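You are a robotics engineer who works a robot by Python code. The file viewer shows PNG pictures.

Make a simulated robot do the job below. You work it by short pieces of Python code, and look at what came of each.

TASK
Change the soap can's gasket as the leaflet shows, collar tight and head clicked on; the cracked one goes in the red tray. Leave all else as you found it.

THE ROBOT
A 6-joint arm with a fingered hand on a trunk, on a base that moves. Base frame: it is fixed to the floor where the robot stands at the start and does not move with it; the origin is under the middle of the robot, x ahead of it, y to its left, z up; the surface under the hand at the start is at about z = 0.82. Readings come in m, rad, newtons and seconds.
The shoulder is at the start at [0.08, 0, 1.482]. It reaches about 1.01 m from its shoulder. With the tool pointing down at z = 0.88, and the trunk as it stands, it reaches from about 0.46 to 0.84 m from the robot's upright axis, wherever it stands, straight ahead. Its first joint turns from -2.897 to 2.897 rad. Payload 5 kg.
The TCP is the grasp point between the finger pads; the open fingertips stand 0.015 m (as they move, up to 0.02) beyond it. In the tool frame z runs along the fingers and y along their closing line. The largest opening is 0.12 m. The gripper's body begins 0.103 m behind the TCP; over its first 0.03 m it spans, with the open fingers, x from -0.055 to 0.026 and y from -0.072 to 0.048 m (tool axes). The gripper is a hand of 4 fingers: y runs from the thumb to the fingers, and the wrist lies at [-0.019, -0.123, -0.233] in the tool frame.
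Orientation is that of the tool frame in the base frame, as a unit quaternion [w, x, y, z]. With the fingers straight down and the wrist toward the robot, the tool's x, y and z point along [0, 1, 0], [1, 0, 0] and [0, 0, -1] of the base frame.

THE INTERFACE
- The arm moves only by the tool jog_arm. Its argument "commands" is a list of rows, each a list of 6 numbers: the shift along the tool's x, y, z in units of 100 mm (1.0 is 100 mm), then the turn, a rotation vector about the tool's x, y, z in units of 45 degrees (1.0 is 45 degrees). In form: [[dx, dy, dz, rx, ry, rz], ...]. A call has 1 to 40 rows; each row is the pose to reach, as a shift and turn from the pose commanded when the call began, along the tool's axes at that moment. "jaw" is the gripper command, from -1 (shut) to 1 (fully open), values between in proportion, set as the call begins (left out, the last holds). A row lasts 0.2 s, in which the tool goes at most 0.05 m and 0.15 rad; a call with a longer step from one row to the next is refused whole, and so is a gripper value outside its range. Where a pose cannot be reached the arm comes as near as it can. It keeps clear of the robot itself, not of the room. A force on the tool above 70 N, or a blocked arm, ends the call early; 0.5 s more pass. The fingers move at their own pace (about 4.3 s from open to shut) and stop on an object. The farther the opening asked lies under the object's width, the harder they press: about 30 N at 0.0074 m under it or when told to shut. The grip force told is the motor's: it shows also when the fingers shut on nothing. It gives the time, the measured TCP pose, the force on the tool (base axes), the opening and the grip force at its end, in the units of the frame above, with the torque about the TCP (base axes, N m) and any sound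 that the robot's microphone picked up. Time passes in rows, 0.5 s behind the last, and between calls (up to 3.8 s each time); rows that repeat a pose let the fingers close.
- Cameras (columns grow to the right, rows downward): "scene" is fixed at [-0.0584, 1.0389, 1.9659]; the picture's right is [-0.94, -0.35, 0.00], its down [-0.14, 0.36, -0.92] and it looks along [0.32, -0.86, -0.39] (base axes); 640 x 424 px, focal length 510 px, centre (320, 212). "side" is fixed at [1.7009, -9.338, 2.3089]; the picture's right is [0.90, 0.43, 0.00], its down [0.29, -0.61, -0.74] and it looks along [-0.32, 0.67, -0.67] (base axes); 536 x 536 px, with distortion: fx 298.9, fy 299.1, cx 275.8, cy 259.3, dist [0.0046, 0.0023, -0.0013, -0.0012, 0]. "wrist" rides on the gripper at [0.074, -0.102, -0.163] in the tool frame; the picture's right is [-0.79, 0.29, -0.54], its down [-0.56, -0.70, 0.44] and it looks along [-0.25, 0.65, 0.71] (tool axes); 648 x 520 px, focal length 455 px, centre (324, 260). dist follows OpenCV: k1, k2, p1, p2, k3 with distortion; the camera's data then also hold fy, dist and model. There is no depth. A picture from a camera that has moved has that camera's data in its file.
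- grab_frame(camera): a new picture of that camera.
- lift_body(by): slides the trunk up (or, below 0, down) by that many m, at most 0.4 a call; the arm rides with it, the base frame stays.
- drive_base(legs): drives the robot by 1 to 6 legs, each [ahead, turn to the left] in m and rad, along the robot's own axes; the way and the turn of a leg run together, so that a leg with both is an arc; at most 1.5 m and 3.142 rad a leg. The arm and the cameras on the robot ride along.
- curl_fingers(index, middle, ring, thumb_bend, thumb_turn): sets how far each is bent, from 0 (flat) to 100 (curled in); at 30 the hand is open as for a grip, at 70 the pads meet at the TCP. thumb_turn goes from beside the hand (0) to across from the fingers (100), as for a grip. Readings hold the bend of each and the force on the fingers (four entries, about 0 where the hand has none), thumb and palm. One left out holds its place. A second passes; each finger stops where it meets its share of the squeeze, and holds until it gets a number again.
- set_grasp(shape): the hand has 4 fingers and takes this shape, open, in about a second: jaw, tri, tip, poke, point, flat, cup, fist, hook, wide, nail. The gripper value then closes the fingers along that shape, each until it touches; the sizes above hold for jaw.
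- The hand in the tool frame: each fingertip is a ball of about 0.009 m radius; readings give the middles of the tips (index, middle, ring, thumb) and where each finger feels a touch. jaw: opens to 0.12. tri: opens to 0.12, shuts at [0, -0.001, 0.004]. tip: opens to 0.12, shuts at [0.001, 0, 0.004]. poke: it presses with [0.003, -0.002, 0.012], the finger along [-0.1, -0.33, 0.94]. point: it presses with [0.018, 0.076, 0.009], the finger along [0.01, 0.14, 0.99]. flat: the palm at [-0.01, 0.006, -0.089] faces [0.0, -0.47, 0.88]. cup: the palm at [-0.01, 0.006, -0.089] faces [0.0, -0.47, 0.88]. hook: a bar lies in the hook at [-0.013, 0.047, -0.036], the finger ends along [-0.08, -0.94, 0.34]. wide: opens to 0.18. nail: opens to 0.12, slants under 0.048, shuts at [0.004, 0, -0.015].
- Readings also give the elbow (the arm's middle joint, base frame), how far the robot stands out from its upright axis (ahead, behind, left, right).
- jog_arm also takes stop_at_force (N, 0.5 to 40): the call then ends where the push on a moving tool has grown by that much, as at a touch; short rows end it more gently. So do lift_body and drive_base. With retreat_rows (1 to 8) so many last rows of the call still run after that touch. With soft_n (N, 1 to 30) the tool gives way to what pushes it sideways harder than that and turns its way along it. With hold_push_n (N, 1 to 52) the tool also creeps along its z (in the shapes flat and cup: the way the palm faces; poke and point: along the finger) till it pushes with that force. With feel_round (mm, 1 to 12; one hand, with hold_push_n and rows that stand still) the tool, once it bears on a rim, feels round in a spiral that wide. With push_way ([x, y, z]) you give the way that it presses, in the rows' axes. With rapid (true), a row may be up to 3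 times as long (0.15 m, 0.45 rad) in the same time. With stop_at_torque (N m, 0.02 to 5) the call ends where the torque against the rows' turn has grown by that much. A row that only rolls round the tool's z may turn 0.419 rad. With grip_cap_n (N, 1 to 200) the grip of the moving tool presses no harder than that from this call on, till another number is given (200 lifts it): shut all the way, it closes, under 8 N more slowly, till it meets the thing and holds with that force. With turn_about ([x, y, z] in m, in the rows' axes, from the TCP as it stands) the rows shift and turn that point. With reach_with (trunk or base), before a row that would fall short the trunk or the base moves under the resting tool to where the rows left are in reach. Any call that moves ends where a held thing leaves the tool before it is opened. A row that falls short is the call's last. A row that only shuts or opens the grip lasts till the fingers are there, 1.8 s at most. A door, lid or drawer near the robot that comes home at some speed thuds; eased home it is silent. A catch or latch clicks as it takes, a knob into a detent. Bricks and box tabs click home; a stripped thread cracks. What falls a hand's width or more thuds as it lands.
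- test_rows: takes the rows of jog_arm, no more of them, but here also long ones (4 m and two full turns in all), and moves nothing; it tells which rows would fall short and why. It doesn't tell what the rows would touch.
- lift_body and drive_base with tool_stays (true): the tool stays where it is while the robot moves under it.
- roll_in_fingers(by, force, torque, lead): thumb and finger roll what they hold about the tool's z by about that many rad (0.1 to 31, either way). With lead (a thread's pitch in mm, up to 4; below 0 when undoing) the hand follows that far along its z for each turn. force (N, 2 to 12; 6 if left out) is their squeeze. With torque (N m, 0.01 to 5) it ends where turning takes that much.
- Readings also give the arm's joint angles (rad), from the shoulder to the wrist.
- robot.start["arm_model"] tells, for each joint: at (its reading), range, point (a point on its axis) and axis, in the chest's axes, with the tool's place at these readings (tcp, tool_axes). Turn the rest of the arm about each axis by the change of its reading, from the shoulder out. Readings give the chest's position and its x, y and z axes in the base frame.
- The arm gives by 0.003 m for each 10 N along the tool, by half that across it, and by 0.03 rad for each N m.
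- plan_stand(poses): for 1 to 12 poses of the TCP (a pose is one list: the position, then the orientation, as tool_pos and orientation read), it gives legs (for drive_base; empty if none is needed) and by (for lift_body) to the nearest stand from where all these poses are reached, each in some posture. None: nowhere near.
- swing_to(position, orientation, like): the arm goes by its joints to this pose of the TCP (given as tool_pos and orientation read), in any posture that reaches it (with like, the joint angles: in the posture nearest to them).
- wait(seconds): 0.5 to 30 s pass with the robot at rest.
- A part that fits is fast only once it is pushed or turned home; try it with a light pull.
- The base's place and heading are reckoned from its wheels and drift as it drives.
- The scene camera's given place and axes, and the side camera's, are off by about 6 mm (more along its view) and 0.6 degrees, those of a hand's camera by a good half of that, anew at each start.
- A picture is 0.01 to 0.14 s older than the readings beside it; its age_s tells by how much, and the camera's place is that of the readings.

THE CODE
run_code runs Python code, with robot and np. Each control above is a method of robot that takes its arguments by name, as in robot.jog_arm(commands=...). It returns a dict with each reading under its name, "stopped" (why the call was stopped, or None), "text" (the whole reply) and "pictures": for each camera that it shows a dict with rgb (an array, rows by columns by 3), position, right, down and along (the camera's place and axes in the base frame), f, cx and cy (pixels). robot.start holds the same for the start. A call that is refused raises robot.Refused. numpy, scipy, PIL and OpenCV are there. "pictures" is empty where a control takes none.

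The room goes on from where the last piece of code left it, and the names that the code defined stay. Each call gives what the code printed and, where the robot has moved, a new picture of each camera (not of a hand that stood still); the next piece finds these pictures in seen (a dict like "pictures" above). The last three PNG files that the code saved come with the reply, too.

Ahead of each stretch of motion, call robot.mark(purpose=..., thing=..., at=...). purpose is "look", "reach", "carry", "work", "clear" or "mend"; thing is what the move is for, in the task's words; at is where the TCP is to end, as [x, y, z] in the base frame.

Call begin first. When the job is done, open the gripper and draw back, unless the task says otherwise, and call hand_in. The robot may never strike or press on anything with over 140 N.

Request:
begin()

```text
The code runs in /workdir/runs/start0.
time: 0.0
tool_pos: [0.7075, -0.093, 1.1309]
orientation: [0.001, 0.707, 0.707, 0.0]
ft_force: [0.7, 0.3, 0.4]
moment: [0.02, 0.0, -0.03]
opening: 0.1195
finger_force: 0.0
shape: jaw
bend: [30.0, 30.0, 30.0, 30.0, 97.0]
finger forces: [0.1, 0.0, 0.1, 0.1, 0.1, 0.0]
fingertips: [[0.0079, 0.0683, 0.0035], [-0.0135, 0.0684, 0.006], [-0.0357, 0.0689, 0.0], [-0.0007, -0.0682, 0.0016]]
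joint angles: [0.218, 0.553, 0.0, 1.787, 0.133, -1.705, -0.157]
elbow: [0.3234, -0.0527, 1.1566]
trunk travel left (down, up): [-0.761, 0.079]
robot x, y, heading: [-0.0006, -0.0011, -0.002]
stands out: [0.801, 0.296, 0.338, 0.338]
chest position: [-0.0006, -0.0007, 1.4818]
chest axes: [[1.0, 0.0, -0.0001], [0.0, 1.0, 0.0], [0.0001, 0.0, 1.0]]
at 0 s; pictures: scene, wrist, side
```

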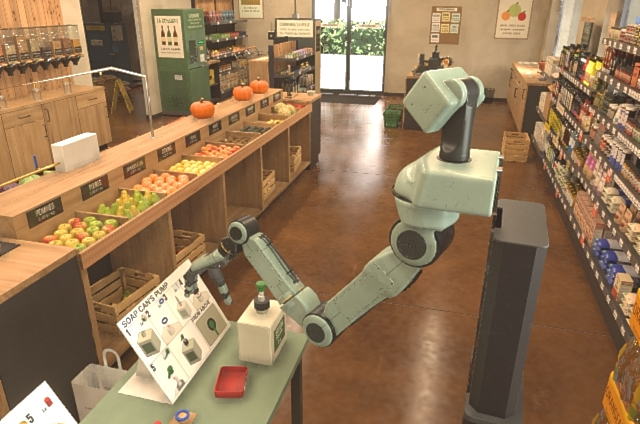

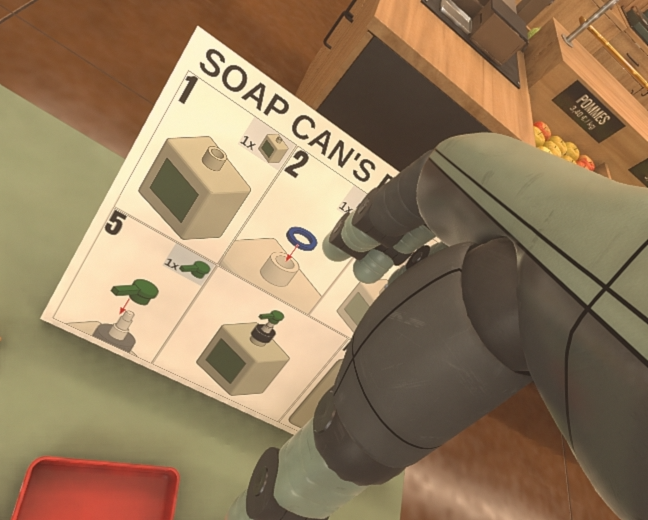

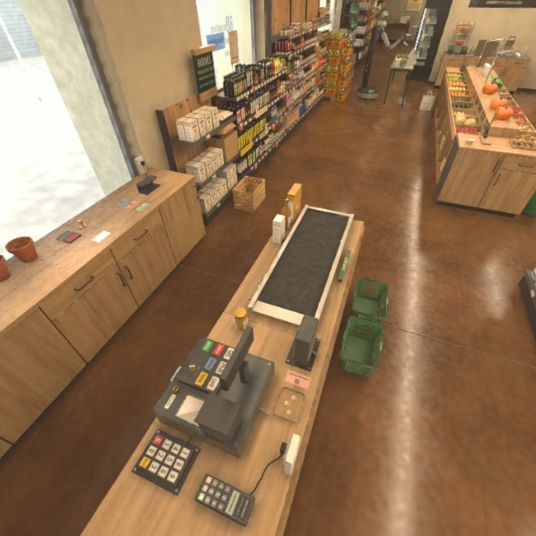

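```python
from PIL import Image
import cv2, os
print(robot.start.keys())
print(robot.start['arm_model'])
P=robot.start['pictures']
for k,v in P.items():
    print(k,{a:b for a,b in v.items() if a!='rgb'})
def crop(p,box,s,name):
    im=Image.fromarray(p['rgb'] if isinstance(p,dict) else p).crop(box)
    im=im.resize((int(im.width*s),int(im.height*s)),Image.LANCZOS); im.save(name)
crop(P['scene'],(100,230,340,424),5,'a.png')
crop(P['wrist'],(20,20,420,460),2.6,'b.png')
print([m for m in dir(robot) if not m.startswith('_')])
```

```text
dict_keys(['stopped', 'text', 'time', 'tool_pos', 'orientation', 'ft_force', 'moment', 'opening', 'finger_force', 'shape', 'bend', 'finger forces', 'fingertips', 'joint angles', 'elbow', 'trunk travel left (down, up)', 'robot x, y, heading', 'stands out', 'chest position', 'chest axes', 'pictures', 'arm_model'])
{'at': [0.21834, 0.55397, 0.0, 1.78739, 0.13177, -1.70588, -0.15743], 'range': [[-2.86234, 2.86234], [-1.15192, 2.16421], [0.0, 0.0], [0.03491, 2.56563], [-2.86234, 2.86234], [-2.00713, 2.00713], [-3.00197, 3.00197]], 'point': [[0.0798, 0.0001, 0.1051], [0.0799, 0.0001, 0.0001], [0.1426, -0.0139, -0.1038], [0.3211, -0.0535, -0.3258], [0.4236, -0.0762, -0.2778], [0.5855, -0.1122, -0.1168], [0.6276, -0.1122, -0.1727]], 'axis': [[0.0001, 0.0, -1.0], [-0.2167, -0.9762, 0.0], [0.0, 0.0, 0.0], [-0.2167, -0.9762, 0.0], [0.7004, -0.1554, 0.6966], [-0.1254, -0.9876, -0.0943], [0.6018, -0.0002, -0.7986]], 'slides': [False, False, False, False, False, False, False], 'tcp': [0.7084, -0.0928, -0.3498], 'tool_axes': [[0.0001, 1.0, -0.0001], [1.0, -0.0001, 0.0], [0.0, -0.0001, -1.0]]}
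scene {'position': array([-0.0584,  1.0389,  1.9659]), 'right': array([-0.9366, -0.3504,  0.    ]), 'down': array([-0.1353,  0.3616, -0.9225]), 'along': array([ 0.3232, -0.864 , -0.386 ]), 'f': 510.5, 'cx': 320.0, 'cy': 212.0, 'age_s': 0.104}
wrist {'position': array([ 0.6072, -0.0188,  1.2944]), 'right': array([ 0.2889, -0.7885,  0.5429]), 'down': array([-0.6999, -0.5609, -0.4422]), 'along': array([ 0.6532, -0.2522, -0.714 ]), 'f': 455.3, 'cx': 324.0, 'cy': 260.0, 'age_s': 0.022}
side {'position': array([ 1.7009, -9.338 ,  2.3089]), 'right': array([0.9032, 0.4292, 0.    ]), 'down': array([ 0.2892, -0.6086, -0.7389]), 'along': array([-0.3172,  0.6674, -0.6738]), 'f': 298.9, 'cx': 275.8, 'cy': 259.3, 'fy': 299.1, 'dist': array([ 0.0046,  0.0023, -0.0013, -0.0012,  0.    ]), 'model': 'radial', 'age_s': 0.085}
['Refused', 'start']
at 0 s; pictures: a.png, b.png
```

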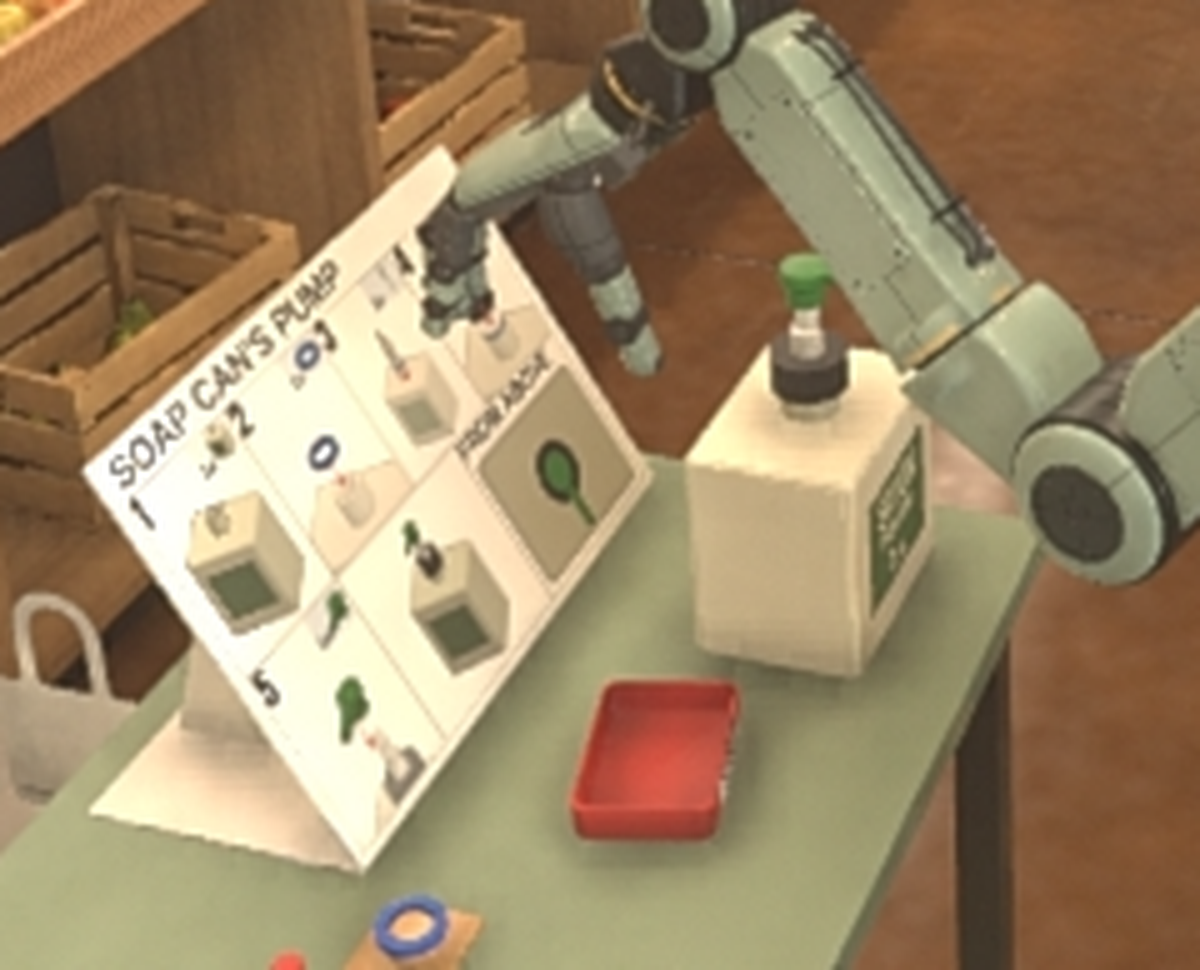

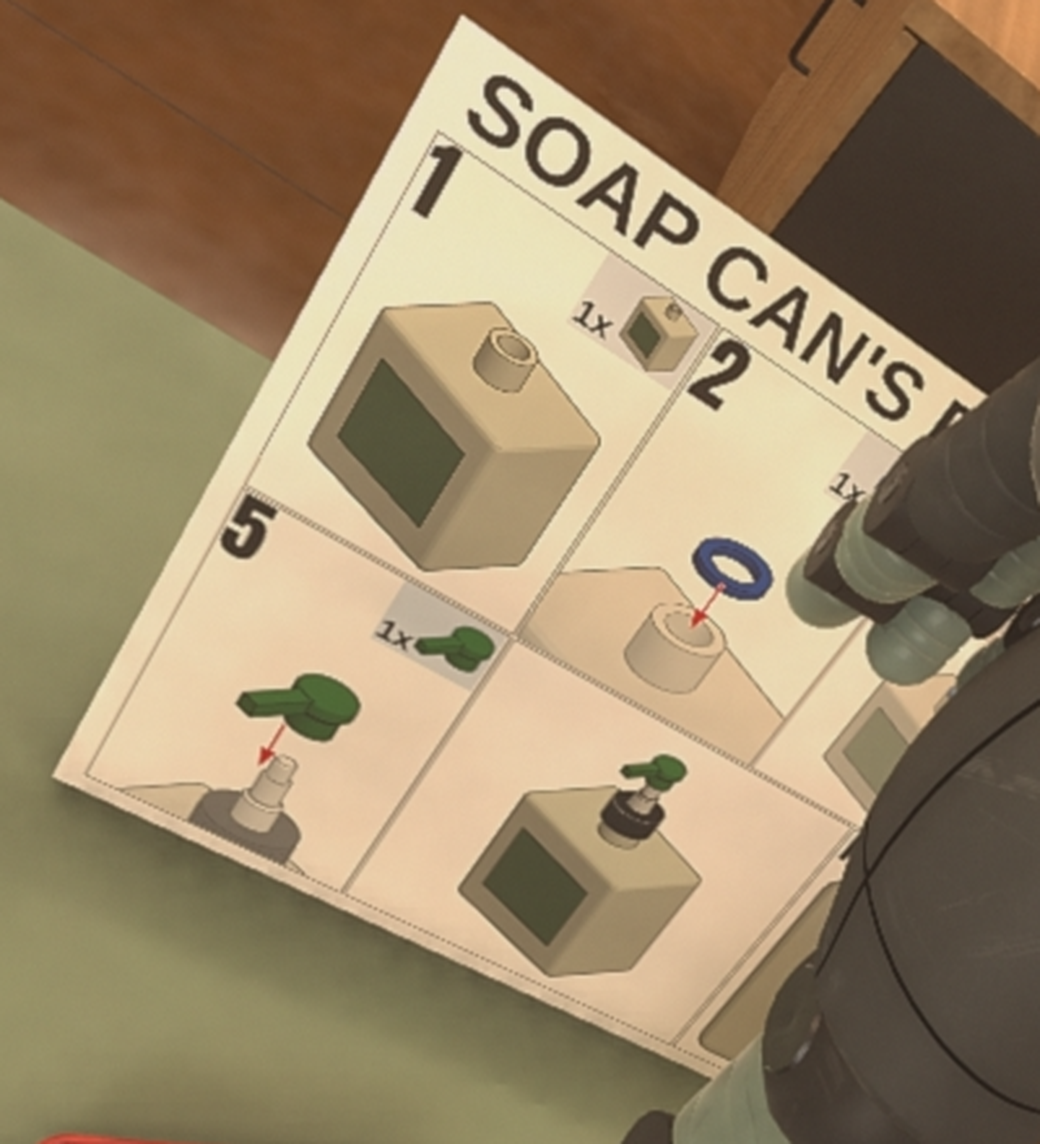

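```python
from scipy.spatial.transform import Rotation as Rot, Slerp
np.set_printoptions(precision=4,suppress=True,linewidth=160)
def ray(p,u,v):
    d=np.array(p['along'])+np.array(p['right'])*(u-p['cx'])/p['f']+np.array(p['down'])*(v-p['cy'])/p.get('fy',p['f'])
    return np.array(p['position']),d/np.linalg.norm(d)
def onz(p,u,v,z):
    o,d=ray(p,u,v); return o+d*(z-o[2])/d[2]
def proj(p,X):
    d=np.array(X)-p['position']; z=d@p['along']
    return np.stack([p['cx']+p['f']*(d@p['right'])/z,p['cy']+p.get('fy',p['f'])*(d@p['down'])/z],-1)
def tri(obs):
    A=np.zeros((3,3));b=np.zeros(3)
    for p,u,v in obs:
        o,d=ray(p,u,v);M=np.eye(3)-np.outer(d,d);A+=M;b+=M@o
    X=np.linalg.solve(A,b)
    return X,[proj(p,X)-[u,v] for p,u,v in obs]
S0=P['scene'];W0=P['wrist']
c=lambda x,y:(100+x/5,230+y/5)
for n,(x,y) in dict(canFL=(697,648),canFR=(858,675),canBR=(933,545),trayL=(578,838),trayR=(715,838),leafL=(362,870),leafR=(652,478),gask=(412,935),tabcorner=(1040,520),tabedge=(835,965),red=(287,965)).items():
    print(n,onz(S0,*c(x,y),0.82))
print(tri([(S0,*c(362,870)),(W0,41,318)]))
print(tri([(S0,*c(84,468)),(W0,198,26)]))
fs=[robot.grab_frame(camera='scene') for i in range(8)]
print(fs[0].keys(), fs[0]['text'])
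ims=[f['pictures']['scene']['rgb'].astype(float) for f in fs]
print(np.std(ims,0).mean())
av=np.mean(ims,0).astype(np.uint8)
crop(av,(225,270,305,375),10,'a.png')
crop(av,(150,250,240,370),9,'b.png')
crop(P['side'],(360,10,450,120),9,'c.png')
```

```text
canFL [ 0.6999 -0.1972  0.82  ]
canFR [ 0.5841 -0.2107  0.82  ]
canBR [ 0.5947 -0.3595  0.82  ]
trayL [ 0.6811 -0.0109  0.82  ]
trayR [ 0.6013 -0.0408  0.82  ]
leafL [0.7907 0.0591 0.82  ]
leafR [ 0.8282 -0.3604  0.82  ]
gask [0.7313 0.0931 0.82  ]
tabcorner [ 0.5328 -0.4148  0.82  ]
tabedge [0.486  0.0261 0.82  ]
red [0.7863 0.1384 0.82  ]
(array([0.782 , 0.0566, 0.8174]), [array([2.9949, 0.7988]), array([ 3.1228, -9.6318])])
(array([0.9391, 0.0695, 1.0766]), [array([1.2643, 2.133 ]), array([ 6.3103, -7.3603])])
dict_keys(['stopped', 'text', 'taken', 'pictures']) taken
0.6995407818740161
at 0 s; pictures: a.png, b.png, c.png
```

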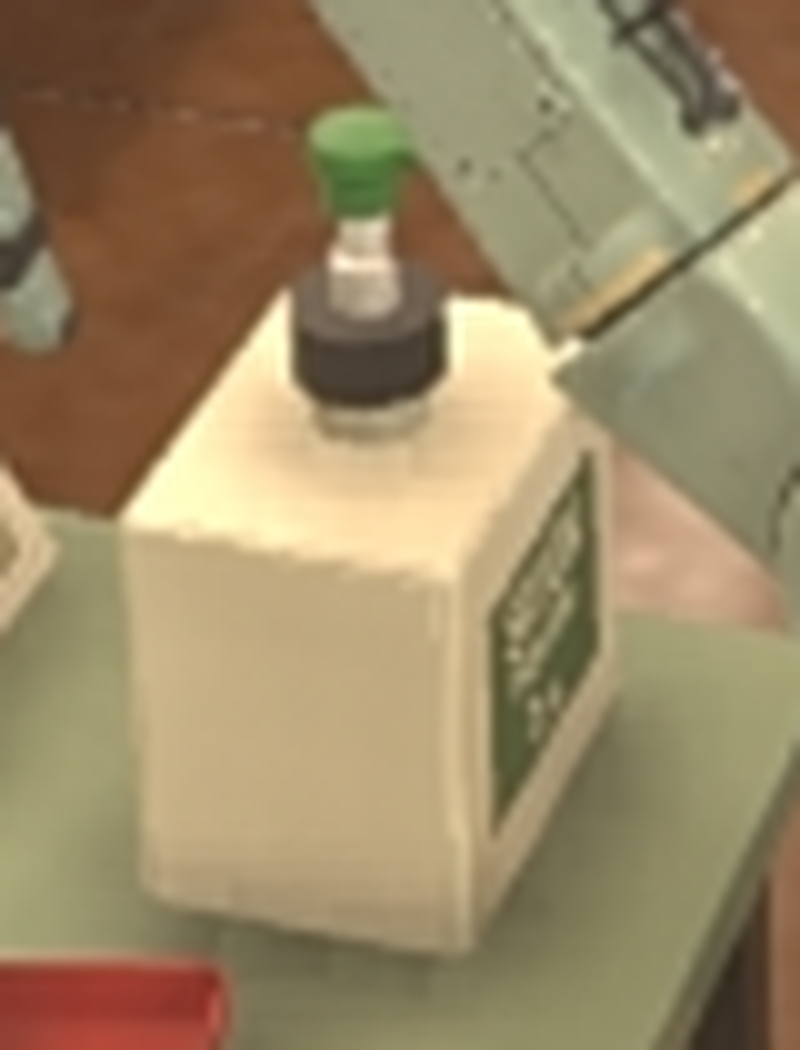

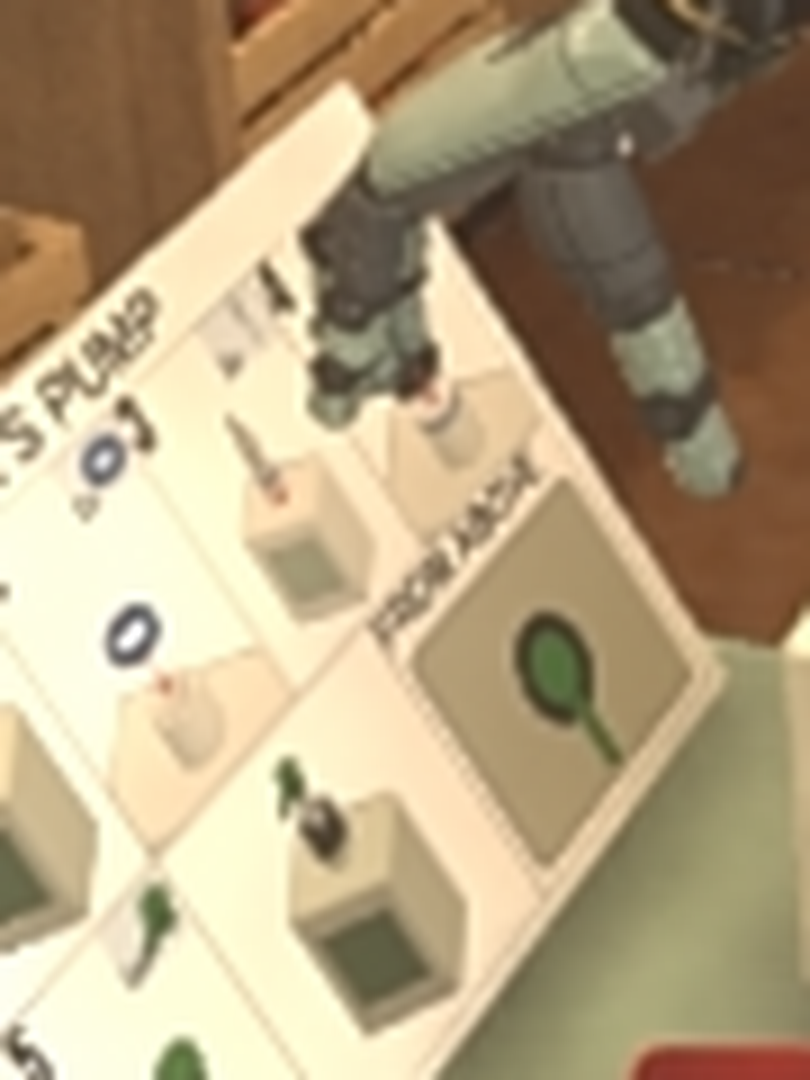

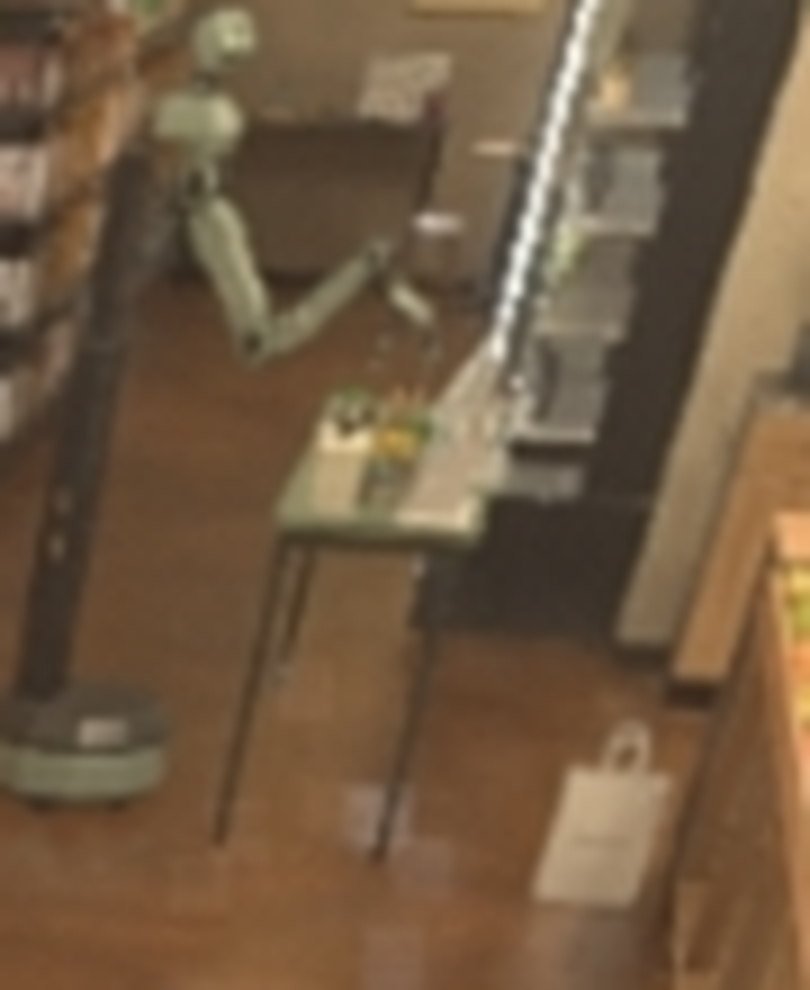

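```python
from scipy.optimize import least_squares
AM=robot.start['arm_model']
def fk(q,chest=np.array([0,0,1.4818]),pts=False):
    R=np.eye(3);t=np.zeros(3);out=[]
    for i in range(7):
        a=np.array(AM['axis'][i]);p=np.array(AM['point'][i])
        out.append(R@p+t+chest)
        if np.linalg.norm(a)<0.5: continue
        Ri=Rot.from_rotvec(a/np.linalg.norm(a)*(q[i]-AM['at'][i])).as_matrix()
        t=t+R@(p-Ri@p);R=R@Ri
    T=R@np.array(AM['tcp'])+t+chest; RR=R@np.array(AM['tool_axes']).T
    return (T,RR,out) if pts else (T,RR)
lo=np.array([r[0] for r in AM['range']]);hi=np.array([r[1] for r in AM['range']]);hi[2]=1e-6
def ik(p,R,q0=None,chest=np.array([0,0,1.4818])):
    q0=np.clip(np.array(AM['at'] if q0 is None else q0),lo+1e-9,hi-1e-9)
    def f(q):
        T,RR=fk(q,chest);return np.r_[T-p,0.3*Rot.from_matrix(RR@R.T).as_rotvec()]
    s=least_squares(f,q0,bounds=(lo,hi));return s.x,np.linalg.norm(s.fun)
def Rd(yaw,tilt=0,side=0):
    # yaw (deg): heading of tool y; tilt about tool x; side about tool y
    R0=np.array([[0,1,0],[1,0,0],[0,0,-1.]]).T
    return Rot.from_euler('z',yaw,degrees=True).as_matrix()@R0@Rot.from_euler('x',tilt,degrees=True).as_matrix()@Rot.from_euler('y',side,degrees=True).as_matrix()
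c2=lambda x,y:(225+x/10,270+y/10)
for z in (0.95,0.96,0.97,0.98):
    print(z,[onz(S0,*c2(*a),z)[:2] for a in [(122,520),(458,580),(610,410)]])
for z in (1.04,1.06,1.07,1.08): print(z,onz(S0,*c2(360,132),z))
for z in (1.05,1.15,1.25):
  for ch in (1.4818,1.56):
    s=''
    for sg in (1,-1):
        q=None
        for yaw in range(-20,-20+sg*181,sg*10):
            q,e=ik(np.array([0.645,-0.275,z]),Rd(yaw),q,np.array([0,0,ch]))
            if e<1e-3: s+=f' {yaw}'
    print(z,ch,s)
```

```text
0.95 [array([ 0.7163, -0.228 ]), array([ 0.5944, -0.237 ]), array([ 0.5878, -0.3468])]
0.96 [array([ 0.7087, -0.2155]), array([ 0.588 , -0.2245]), array([ 0.5815, -0.3332])]
0.97 [array([ 0.7011, -0.203 ]), array([ 0.5815, -0.2119]), array([ 0.5751, -0.3195])]
0.98 [array([ 0.6935, -0.1906]), array([ 0.5751, -0.1993]), array([ 0.5687, -0.3059])]
1.04 [ 0.6838 -0.3519  1.04  ]
1.06 [ 0.6678 -0.3218  1.06  ]
1.07 [ 0.6598 -0.3068  1.07  ]
1.08 [ 0.6518 -0.2918  1.08  ]
1.05 1.4818  -20 -10 0 10 20 30 40 50 60 70 80 90 -20 -30 -40 -50 -60 -70 -80 -90 -100 -110
1.05 1.56  -20 -10 0 10 20 30 40 50 60 70 80 -20 -30 -40 -50 -60 -70 -80 -90 -100 -110 -120 -130 -140 -150
1.15 1.4818  -20 -10 0 10 20 30 40 50 -20 -30 -40 -50 -60 -70 -80 -90
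1.15 1.56  -20 -10 0 10 20 30 40 50 60 70 80 -20 -30 -40 -50 -60 -70 -80 -90 -100 -110
1.25 1.4818  -20 -10 0 10 -20 -30 -40 -50
1.25 1.56  -20 -10 0 10 20 30 40 -20 -30 -40 -50 -60 -70 -80
at 0 s; pictures: none, as the robot has not moved
```

```python
import pickle
def Rq(q): return Rot.from_quat([q[1],q[2],q[3],q[0]]).as_matrix()
class St: pass
st=St(); st.r=robot.start; st.p=np.array(robot.start['tool_pos']); st.R=Rd(0); st.log=[]
def yawof(R): return np.degrees(np.arctan2(R[1,1],R[0,1]))
def show(r,full=False):
    st.r=r; st.log.append({k:v for k,v in r.items() if k!='pictures'})
    R=Rq(r['orientation'])
    if full: print(r['text'])
    else:
        print('t',r['time'],'stopped',r['stopped'],'pos',r['tool_pos'],'yaw %.1f'%yawof(R),'z',R[:,2],'F',r['ft_force'],'M',r['moment'],'open',r['opening'],'grip',r['finger_force'],r['finger forces'])
        known={'stopped','text','time','tool_pos','orientation','ft_force','moment','opening','finger_force','shape','bend','finger forces','fingertips','joint angles','elbow','trunk travel left (down, up)','robot x, y, heading','stands out','chest position','chest axes','pictures'}
        for k in r:
            if k not in known: print('   ',k,':',r[k])
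    print('   cmd err mm',(np.array(r['tool_pos'])-st.p)*1000,'deg',np.degrees(Rot.from_matrix(R@st.R.T).as_rotvec()))
def sync():
    st.p=np.array(st.r['tool_pos']); st.R=Rq(st.r['orientation'])
def torows(poses):
    return [list(map(float,np.r_[st.R.T@(np.array(p)-st.p)/0.1, Rot.from_matrix(st.R.T@R).as_rotvec()/(np.pi/4)])) for p,R in poses]
def path(wps,v=0.035,w=0.12,smooth=0.6):
    ps=[st.p]+[np.array(p,float) for p,R in wps]; Rs=[st.R]+[R for p,R in wps]
    d=[max(np.linalg.norm(ps[i+1]-ps[i])/v,Rot.from_matrix(Rs[i].T@Rs[i+1]).magnitude()/w,1e-4) for i in range(len(wps))]
    T=np.r_[0,np.cumsum(d)];L=T[-1]
    n=int(np.ceil(L+(1.5 if L>2 else 0)))
    wt=np.ones(n)
    if L>2: wt[0]=wt[-1]=0.45; wt[1]=wt[-2]=0.85
    s=np.cumsum(wt)/wt.sum()*L
    sl=Slerp(T,Rot.from_matrix(Rs)); out=[]
    for x in s:
        x=min(x,L); h=min(smooth,x,L-x)
        xs=np.linspace(x-h,x+h,9)
        p=np.array([np.interp(xs,T,[q[k] for q in ps]).mean() for k in range(3)])
        out.append((p,sl(x).as_matrix()))
    return out
def run(poses,full=False,**kw):
    r=robot.jog_arm(commands=torows(poses),**kw)
    st.p,st.R=np.array(poses[-1][0],float),poses[-1][1]
    show(r,full)
    if r['stopped'] or 'hold_push_n' in kw or 'soft_n' in kw: sync()
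    return r
def go(wps,v=0.035,w=0.12,hold=0,full=False,**kw):
    ps=path(wps,v,w); ps+= [ps[-1]]*hold
    return run(ps,full,**kw)
def test(wps,v=0.035,w=0.12):
    print(robot.test_rows(commands=torows(path(wps,v,w)))['text'])
PICS={}
def snap(name,cam='wrist',n=1):
    fs=[robot.grab_frame(camera=cam)['pictures'][cam] for i in range(n)]
    p=dict(fs[-1]); p['rgb']=np.mean([f['rgb'] for f in fs],0).round().astype(np.uint8)
    p['cmd']=(st.p.copy(),st.R.copy()); p['meas']=(np.array(st.r['tool_pos']),Rq(st.r['orientation']))
    PICS[name]=p; Image.fromarray(p['rgb']).save(name+'.png'); return p
PICS['w0']=W0; S0=dict(S0); S0['rgb']=av; PICS['s0']=S0
robot.mark(purpose='reach',thing="soap can's head",at=[0.647,-0.278,1.085])
r=robot.lift_body(by=0.075); st.p=st.p+[0,0,0.075]; show(r,True)
snap('w1')
test([([0.66,-0.23,1.19],Rd(-45)),([0.647,-0.278,1.15],Rd(-85))])
```

```text
time: 1.5
tool_pos: [0.7086, -0.0927, 1.2057]
orientation: [0.001, 0.707, 0.707, 0.0]
ft_force: [-0.1, -0.5, 1.1]
moment: [0.0, -0.02, 0.01]
opening: 0.1197
finger_force: 0.0
shape: jaw
bend: [30.0, 30.0, 30.0, 30.0, 97.0]
finger forces: [0.1, 0.1, 0.0, 0.0, 0.1, 0.0]
fingertips: [[0.0079, 0.0683, 0.0035], [-0.0135, 0.0684, 0.006], [-0.0357, 0.0689, 0.0], [0.0005, -0.0697, 0.0016]]
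joint angles: [0.218, 0.553, 0.0, 1.787, 0.133, -1.705, -0.157]
elbow: [0.3228, -0.0518, 1.2301]
trunk travel left (down, up): [-0.836, 0.004]
robot x, y, heading: [-0.0006, -0.0011, -0.002]
stands out: [0.801, 0.296, 0.338, 0.338]
chest position: [0.0002, -0.0007, 1.5565]
chest axes: [[1.0, 0.0, -0.0001], [0.0, 1.0, 0.0], [0.0001, 0.0, 1.0]]
   cmd err mm [ 1.1  0.3 -0.2] deg [-0.081 -0.081  0.   ]
every row is in reach
fingertips at the last pose, as now bent (base frame): [[0.662, -0.345, 1.147], [0.64, -0.348, 1.146], [0.618, -0.35, 1.151], [0.642, -0.208, 1.149]]
at 1 s; pictures: scene, wrist, side, w1.png
```

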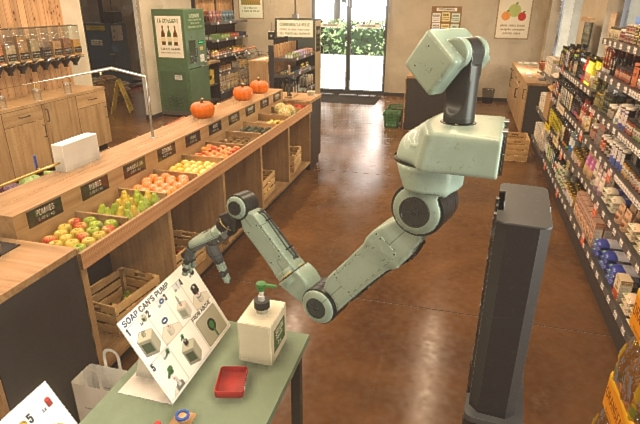

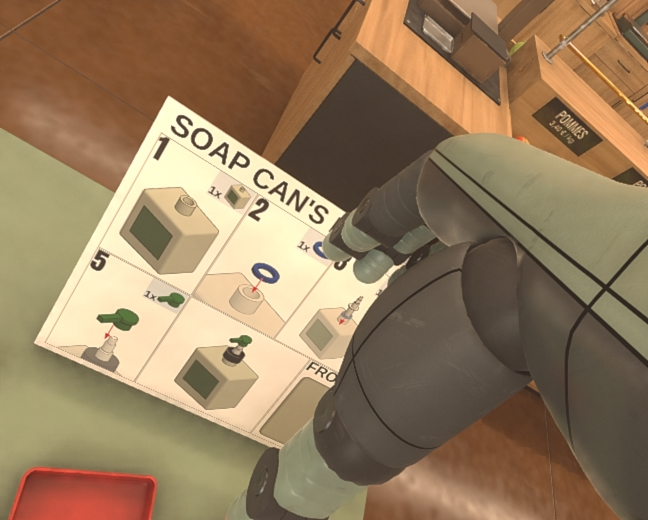

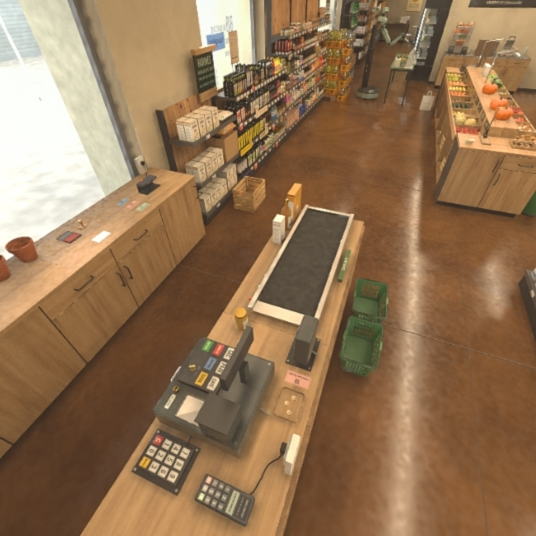

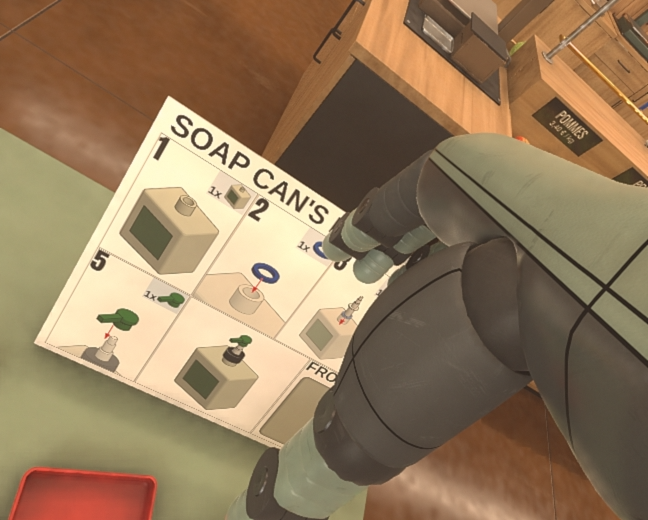

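```python
def snap(name,cam='wrist',n=3,save=False):
    fs=[robot.grab_frame(camera=cam)['pictures'][cam] for i in range(n)]
    p=dict(fs[-1]); p['rgb']=np.mean([f['rgb'] for f in fs],0).round().astype(np.uint8)
    p['cmd']=(st.p.copy(),st.R.copy()); p['meas']=(np.array(st.r['tool_pos']),Rq(st.r['orientation'])); p['tips']=np.array(st.r['fingertips'])
    PICS[name]=p
    if save: Image.fromarray(p['rgb']).save(name+'.png')
    return p
s1=snap('s1','scene',6)
crop(s1,(225,270,305,375),10,'a.png')
crop(s1,(150,250,240,370),9,'b.png')
crop(PICS['w1'],(280,270,390,380),9,'c.png')
w1=PICS['w1']; pm,Rm=w1['meas']
CAM={k:Rm.T@w1[k] for k in ('right','down','along')}; CAM['position']=Rm.T@(w1['position']-pm); print(CAM)
def camat(p,R):
    d={k:R@CAM[k] for k in CAM}; d['position']=d['position']+p; d.update(f=455.3,cx=324,cy=260); return d
for p,y in [([0.68,-0.2,1.19],-30),([0.66,-0.25,1.19],-30),([0.65,-0.278,1.19],-30),([0.66,-0.23,1.19],-45),([0.647,-0.278,1.18],-55),([0.647,-0.278,1.15],-85),([0.647,-0.278,1.12],-85)]:
    cm=camat(np.array(p),Rd(y)); print(p,y,proj(cm,[[0.647,-0.278,1.088],[0.647,-0.278,1.0],[0.92,-0.3,0.98],[0.91,-0.2,0.98]]).round().tolist())
```

```text
{'right': array([-0.79  ,  0.2895, -0.5405]), 'down': array([-0.5594, -0.7011,  0.4421]), 'along': array([-0.251 ,  0.6517,  0.7158]), 'position': array([ 0.0723, -0.1016, -0.1632])}
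[0.68, -0.2, 1.19] -30 [[343.0, 450.0], [280.0, 466.0], [264.0, 202.0], [175.0, 190.0]]
[0.66, -0.25, 1.19] -30 [[273.0, 423.0], [220.0, 445.0], [221.0, 177.0], [122.0, 161.0]]
[0.65, -0.278, 1.19] -30 [[230.0, 409.0], [183.0, 434.0], [196.0, 163.0], [90.0, 145.0]]
[0.66, -0.23, 1.19] -45 [[300.0, 401.0], [245.0, 425.0], [175.0, 159.0], [68.0, 163.0]]
[0.647, -0.278, 1.18] -55 [[236.0, 400.0], [187.0, 427.0], [70.0, 136.0], [-70.0, 156.0]]
[0.647, -0.278, 1.15] -85 [[259.0, 388.0], [202.0, 419.0], [-145.0, 154.0], [-343.0, 270.0]]
[0.647, -0.278, 1.12] -85 [[285.0, 373.0], [218.0, 410.0], [-156.0, 122.0], [-378.0, 240.0]]
at 1 s; pictures: a.png, b.png, c.png
```

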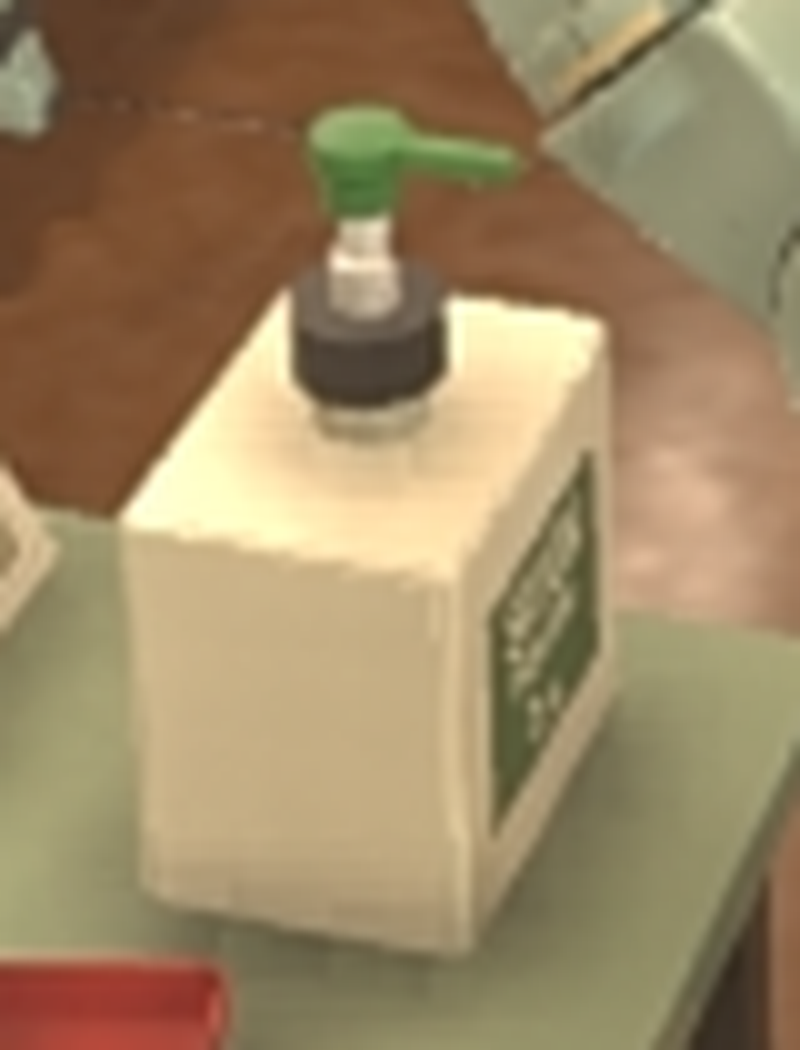

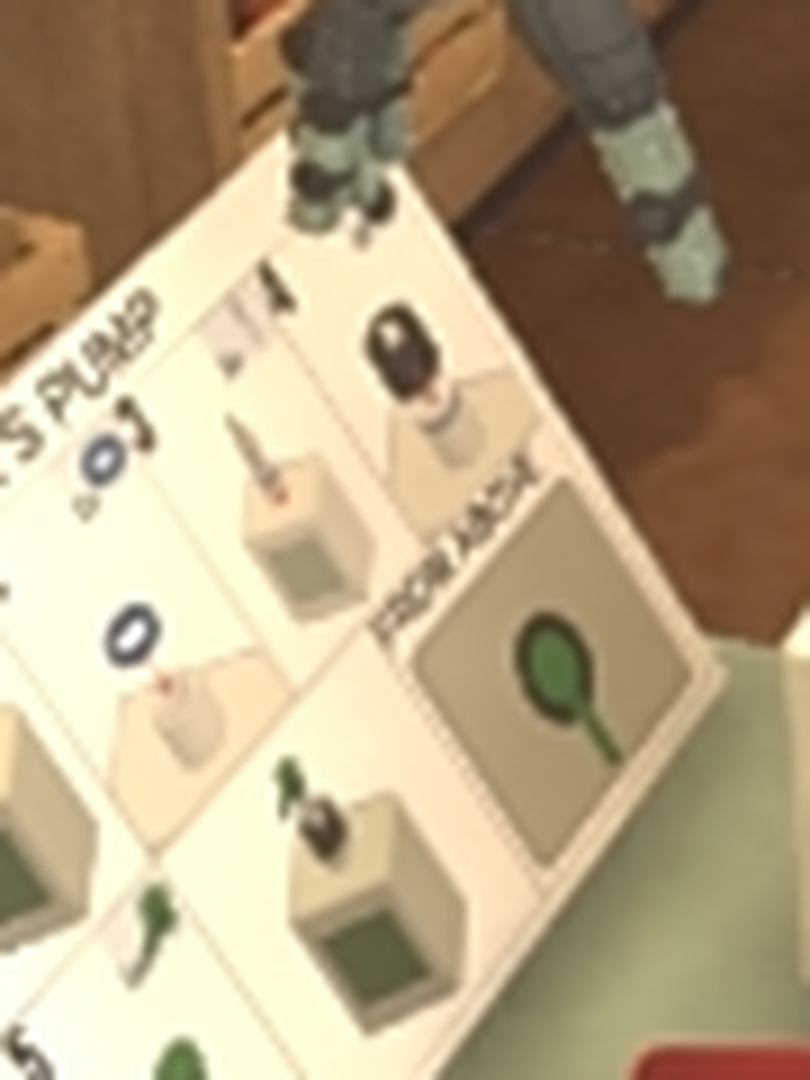

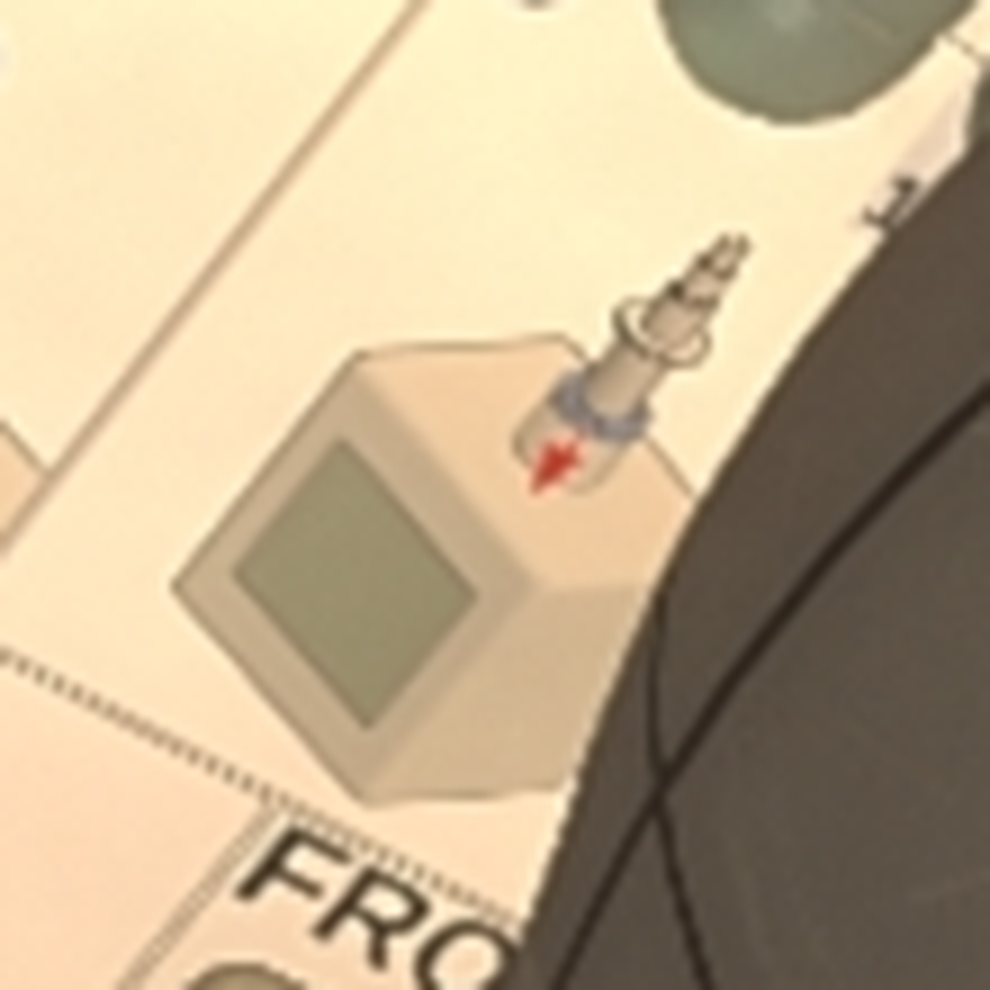

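```python
robot.mark(purpose='reach',thing="soap can's head",at=[0.647,-0.278,1.085])
r=robot.set_grasp(shape='tri'); show(r); print(r['fingertips'],r['bend'])
r=go([([0.652,-0.272,1.18],Rd(-30))])
w2=snap('w2')
crop(w2,(0,40,330,330),3.5,'a.png')
crop(w2,(100,330,330,520),5,'b.png')
```

```text
t 2.4 stopped None pos [0.7079, -0.0927, 1.207] yaw 0.0 z [ 0.0014 -0.0014 -1.    ] F [0.2, 0.3, 0.4] M [0.0, 0.0, 0.02] open 0.1184 grip 0.2 [0.1, 0.0, 0.0, 0.0, 0.1, 0.0]
   cmd err mm [0.4 0.3 1.1] deg [-0.081 -0.081  0.   ]
[[0.0107, 0.0676, 0.0032], [-0.0106, 0.0696, 0.0053], [-0.0335, -0.0086, -0.0634], [0.0005, -0.0697, 0.0016]] [31.0, 30.0, 94.0, 30.0, 97.0]
t 4.3 stopped None pos [0.6513, -0.2719, 1.1777] yaw -29.8 z [ 0.  0. -1.] F [0.4, 0.0, 0.0] M [-0.01, 0.03, 0.01] open 0.1184 grip 0.0 [0.0, 0.0, 0.0, 0.0, 0.0, 0.1]
    joints allow a turn about the tool's z of : [1.222, -1.745]
   cmd err mm [-0.7  0.1 -2.3] deg [0.     0.     0.1581]
at 4 s; pictures: scene, wrist, side, a.png, b.png
```

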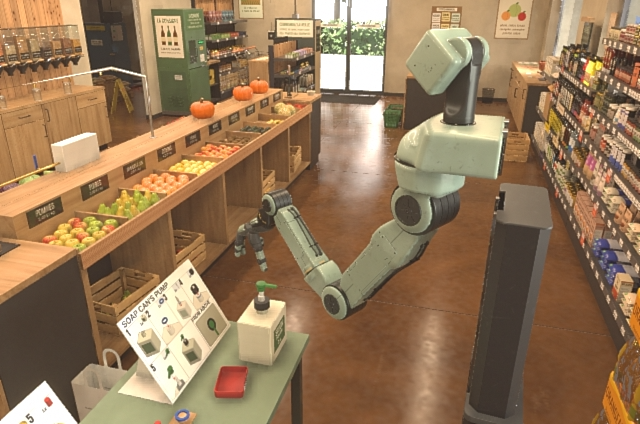

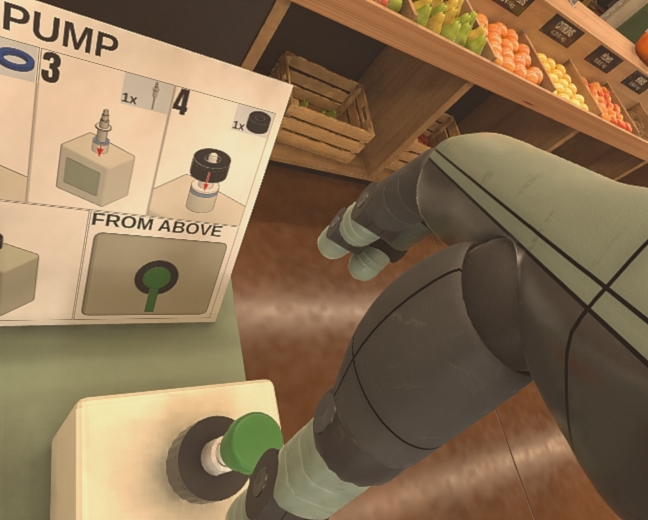

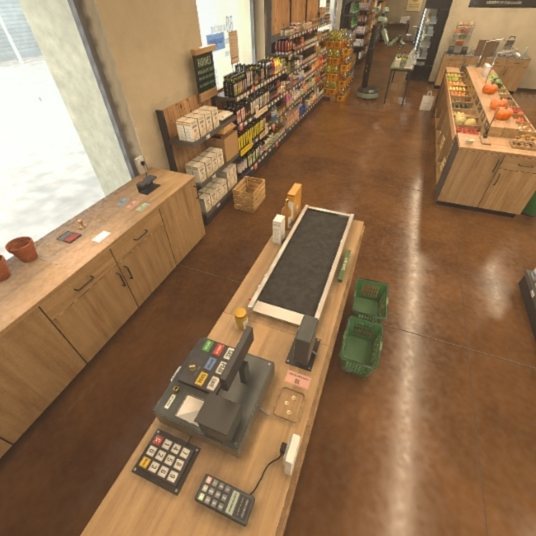

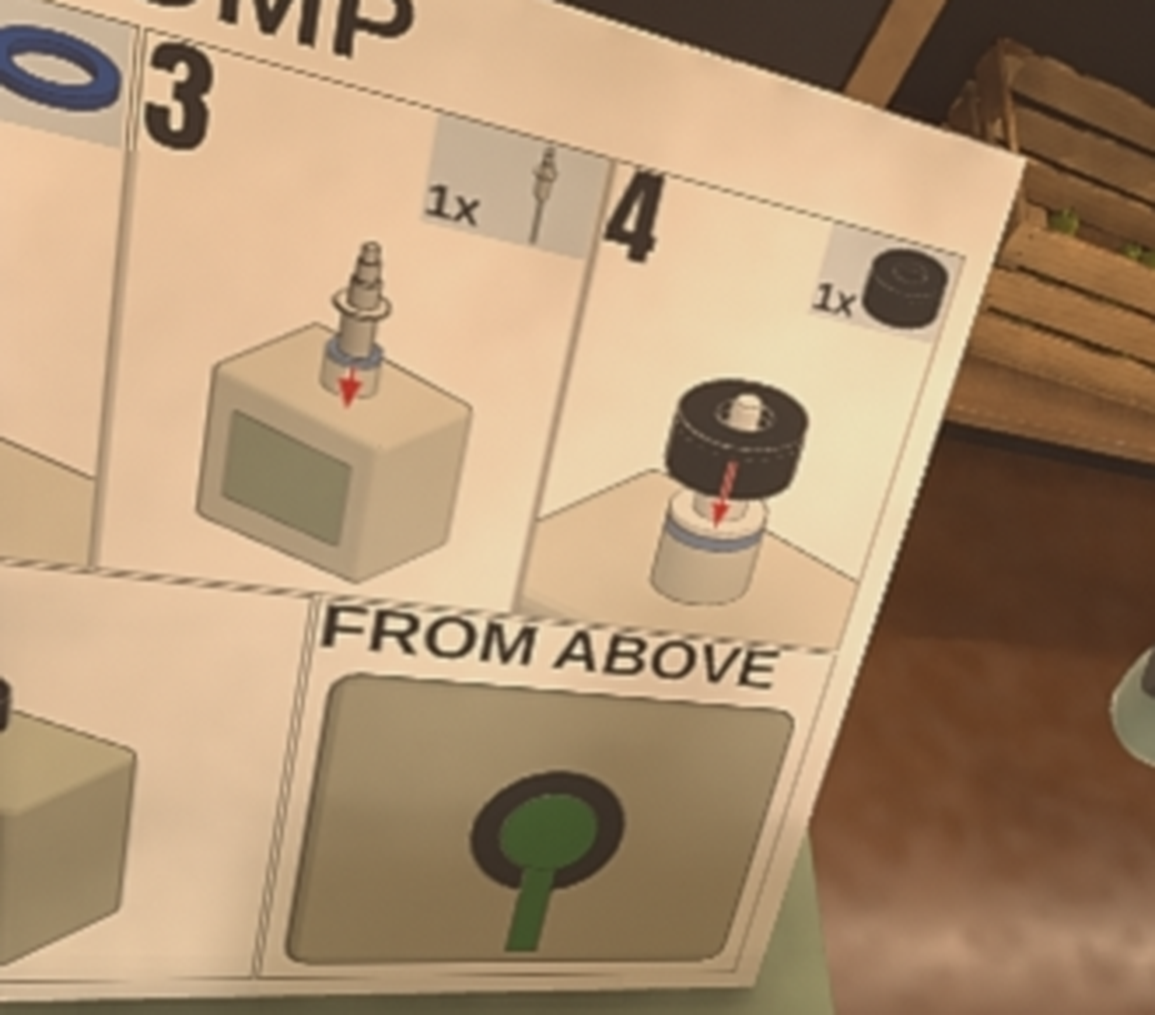

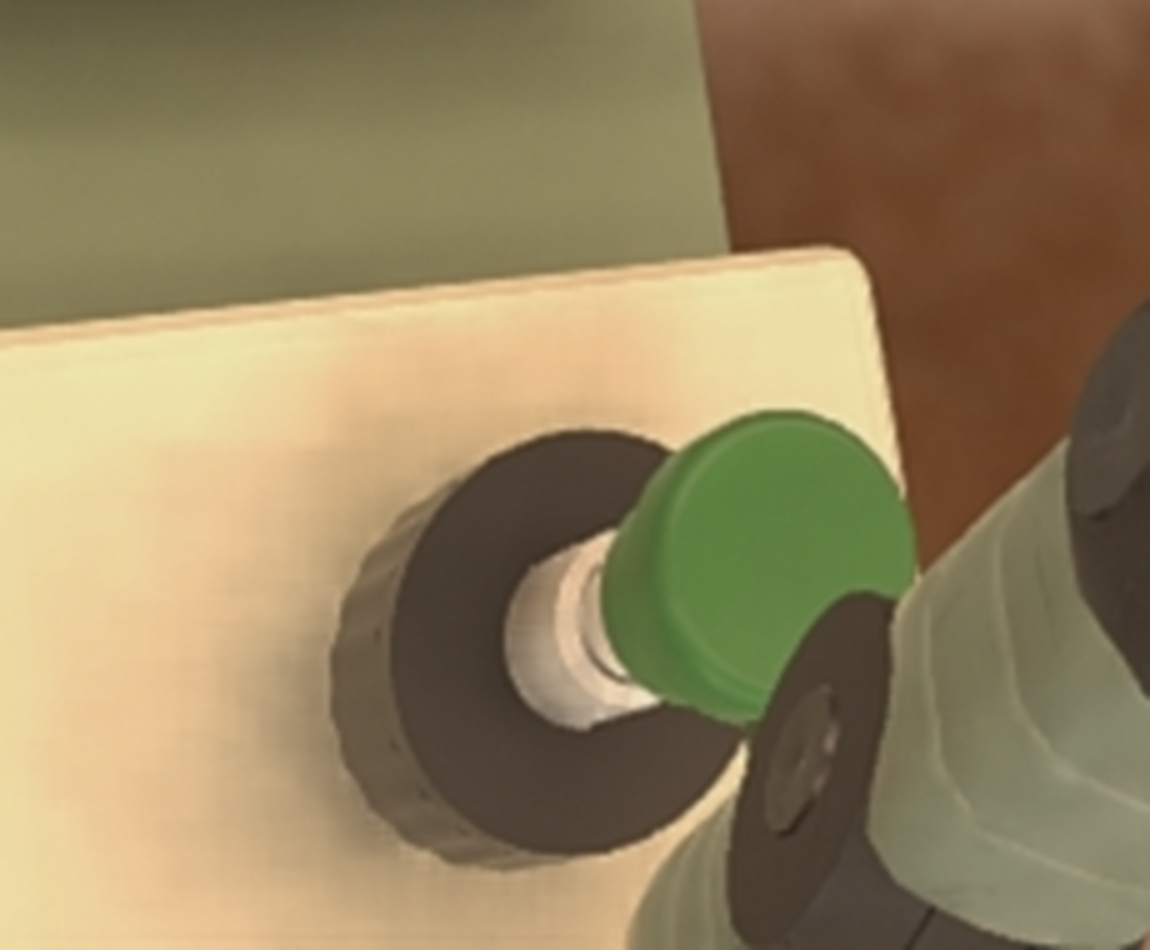

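```python
print('head',tri([(s1,*c2(360,132)),(w2,257.6,441)]))
print('collar',tri([(s1,*c2(368,305)),(w2,100+575/5,330+640/5)]))
print('can far',tri([(s1,*c2(122,520)),(w2,78,400)]))
print('leaf br',tri([(s1,*c(652,478)),(w2,215.5,322)]))
s2=snap('s2','scene',5)
print('leaf tr',tri([(s1,*c(443,146)),(w2,293,85)]))
crop(w2,(115,65,180,120),16,'a.png')
crop(w2,(170,135,250,225),12,'b.png')
crop(w2,(50,100,145,212),10,'c.png')
```

```text
head (array([ 0.6344, -0.2731,  1.0961]), [array([ 1.9696, -0.5756]), array([-7.7663, -9.4941])])
collar (array([ 0.6347, -0.2745,  1.028 ]), [array([ 2.152 , -0.5338]), array([-6.669 , -9.0624])])
can far (array([ 0.6879, -0.1972,  0.9764]), [array([2.5437, 0.1447]), array([ -4.4911, -10.9659])])
leaf br (array([ 0.8173, -0.3634,  0.8192]), [array([2.9407, 0.3017]), array([-3.1798, -8.1106])])
leaf tr (array([ 0.9879, -0.3683,  1.065 ]), [array([0.7172, 1.2987]), array([ 2.394 , -5.0012])])
at 4 s; pictures: a.png, b.png, c.png
```

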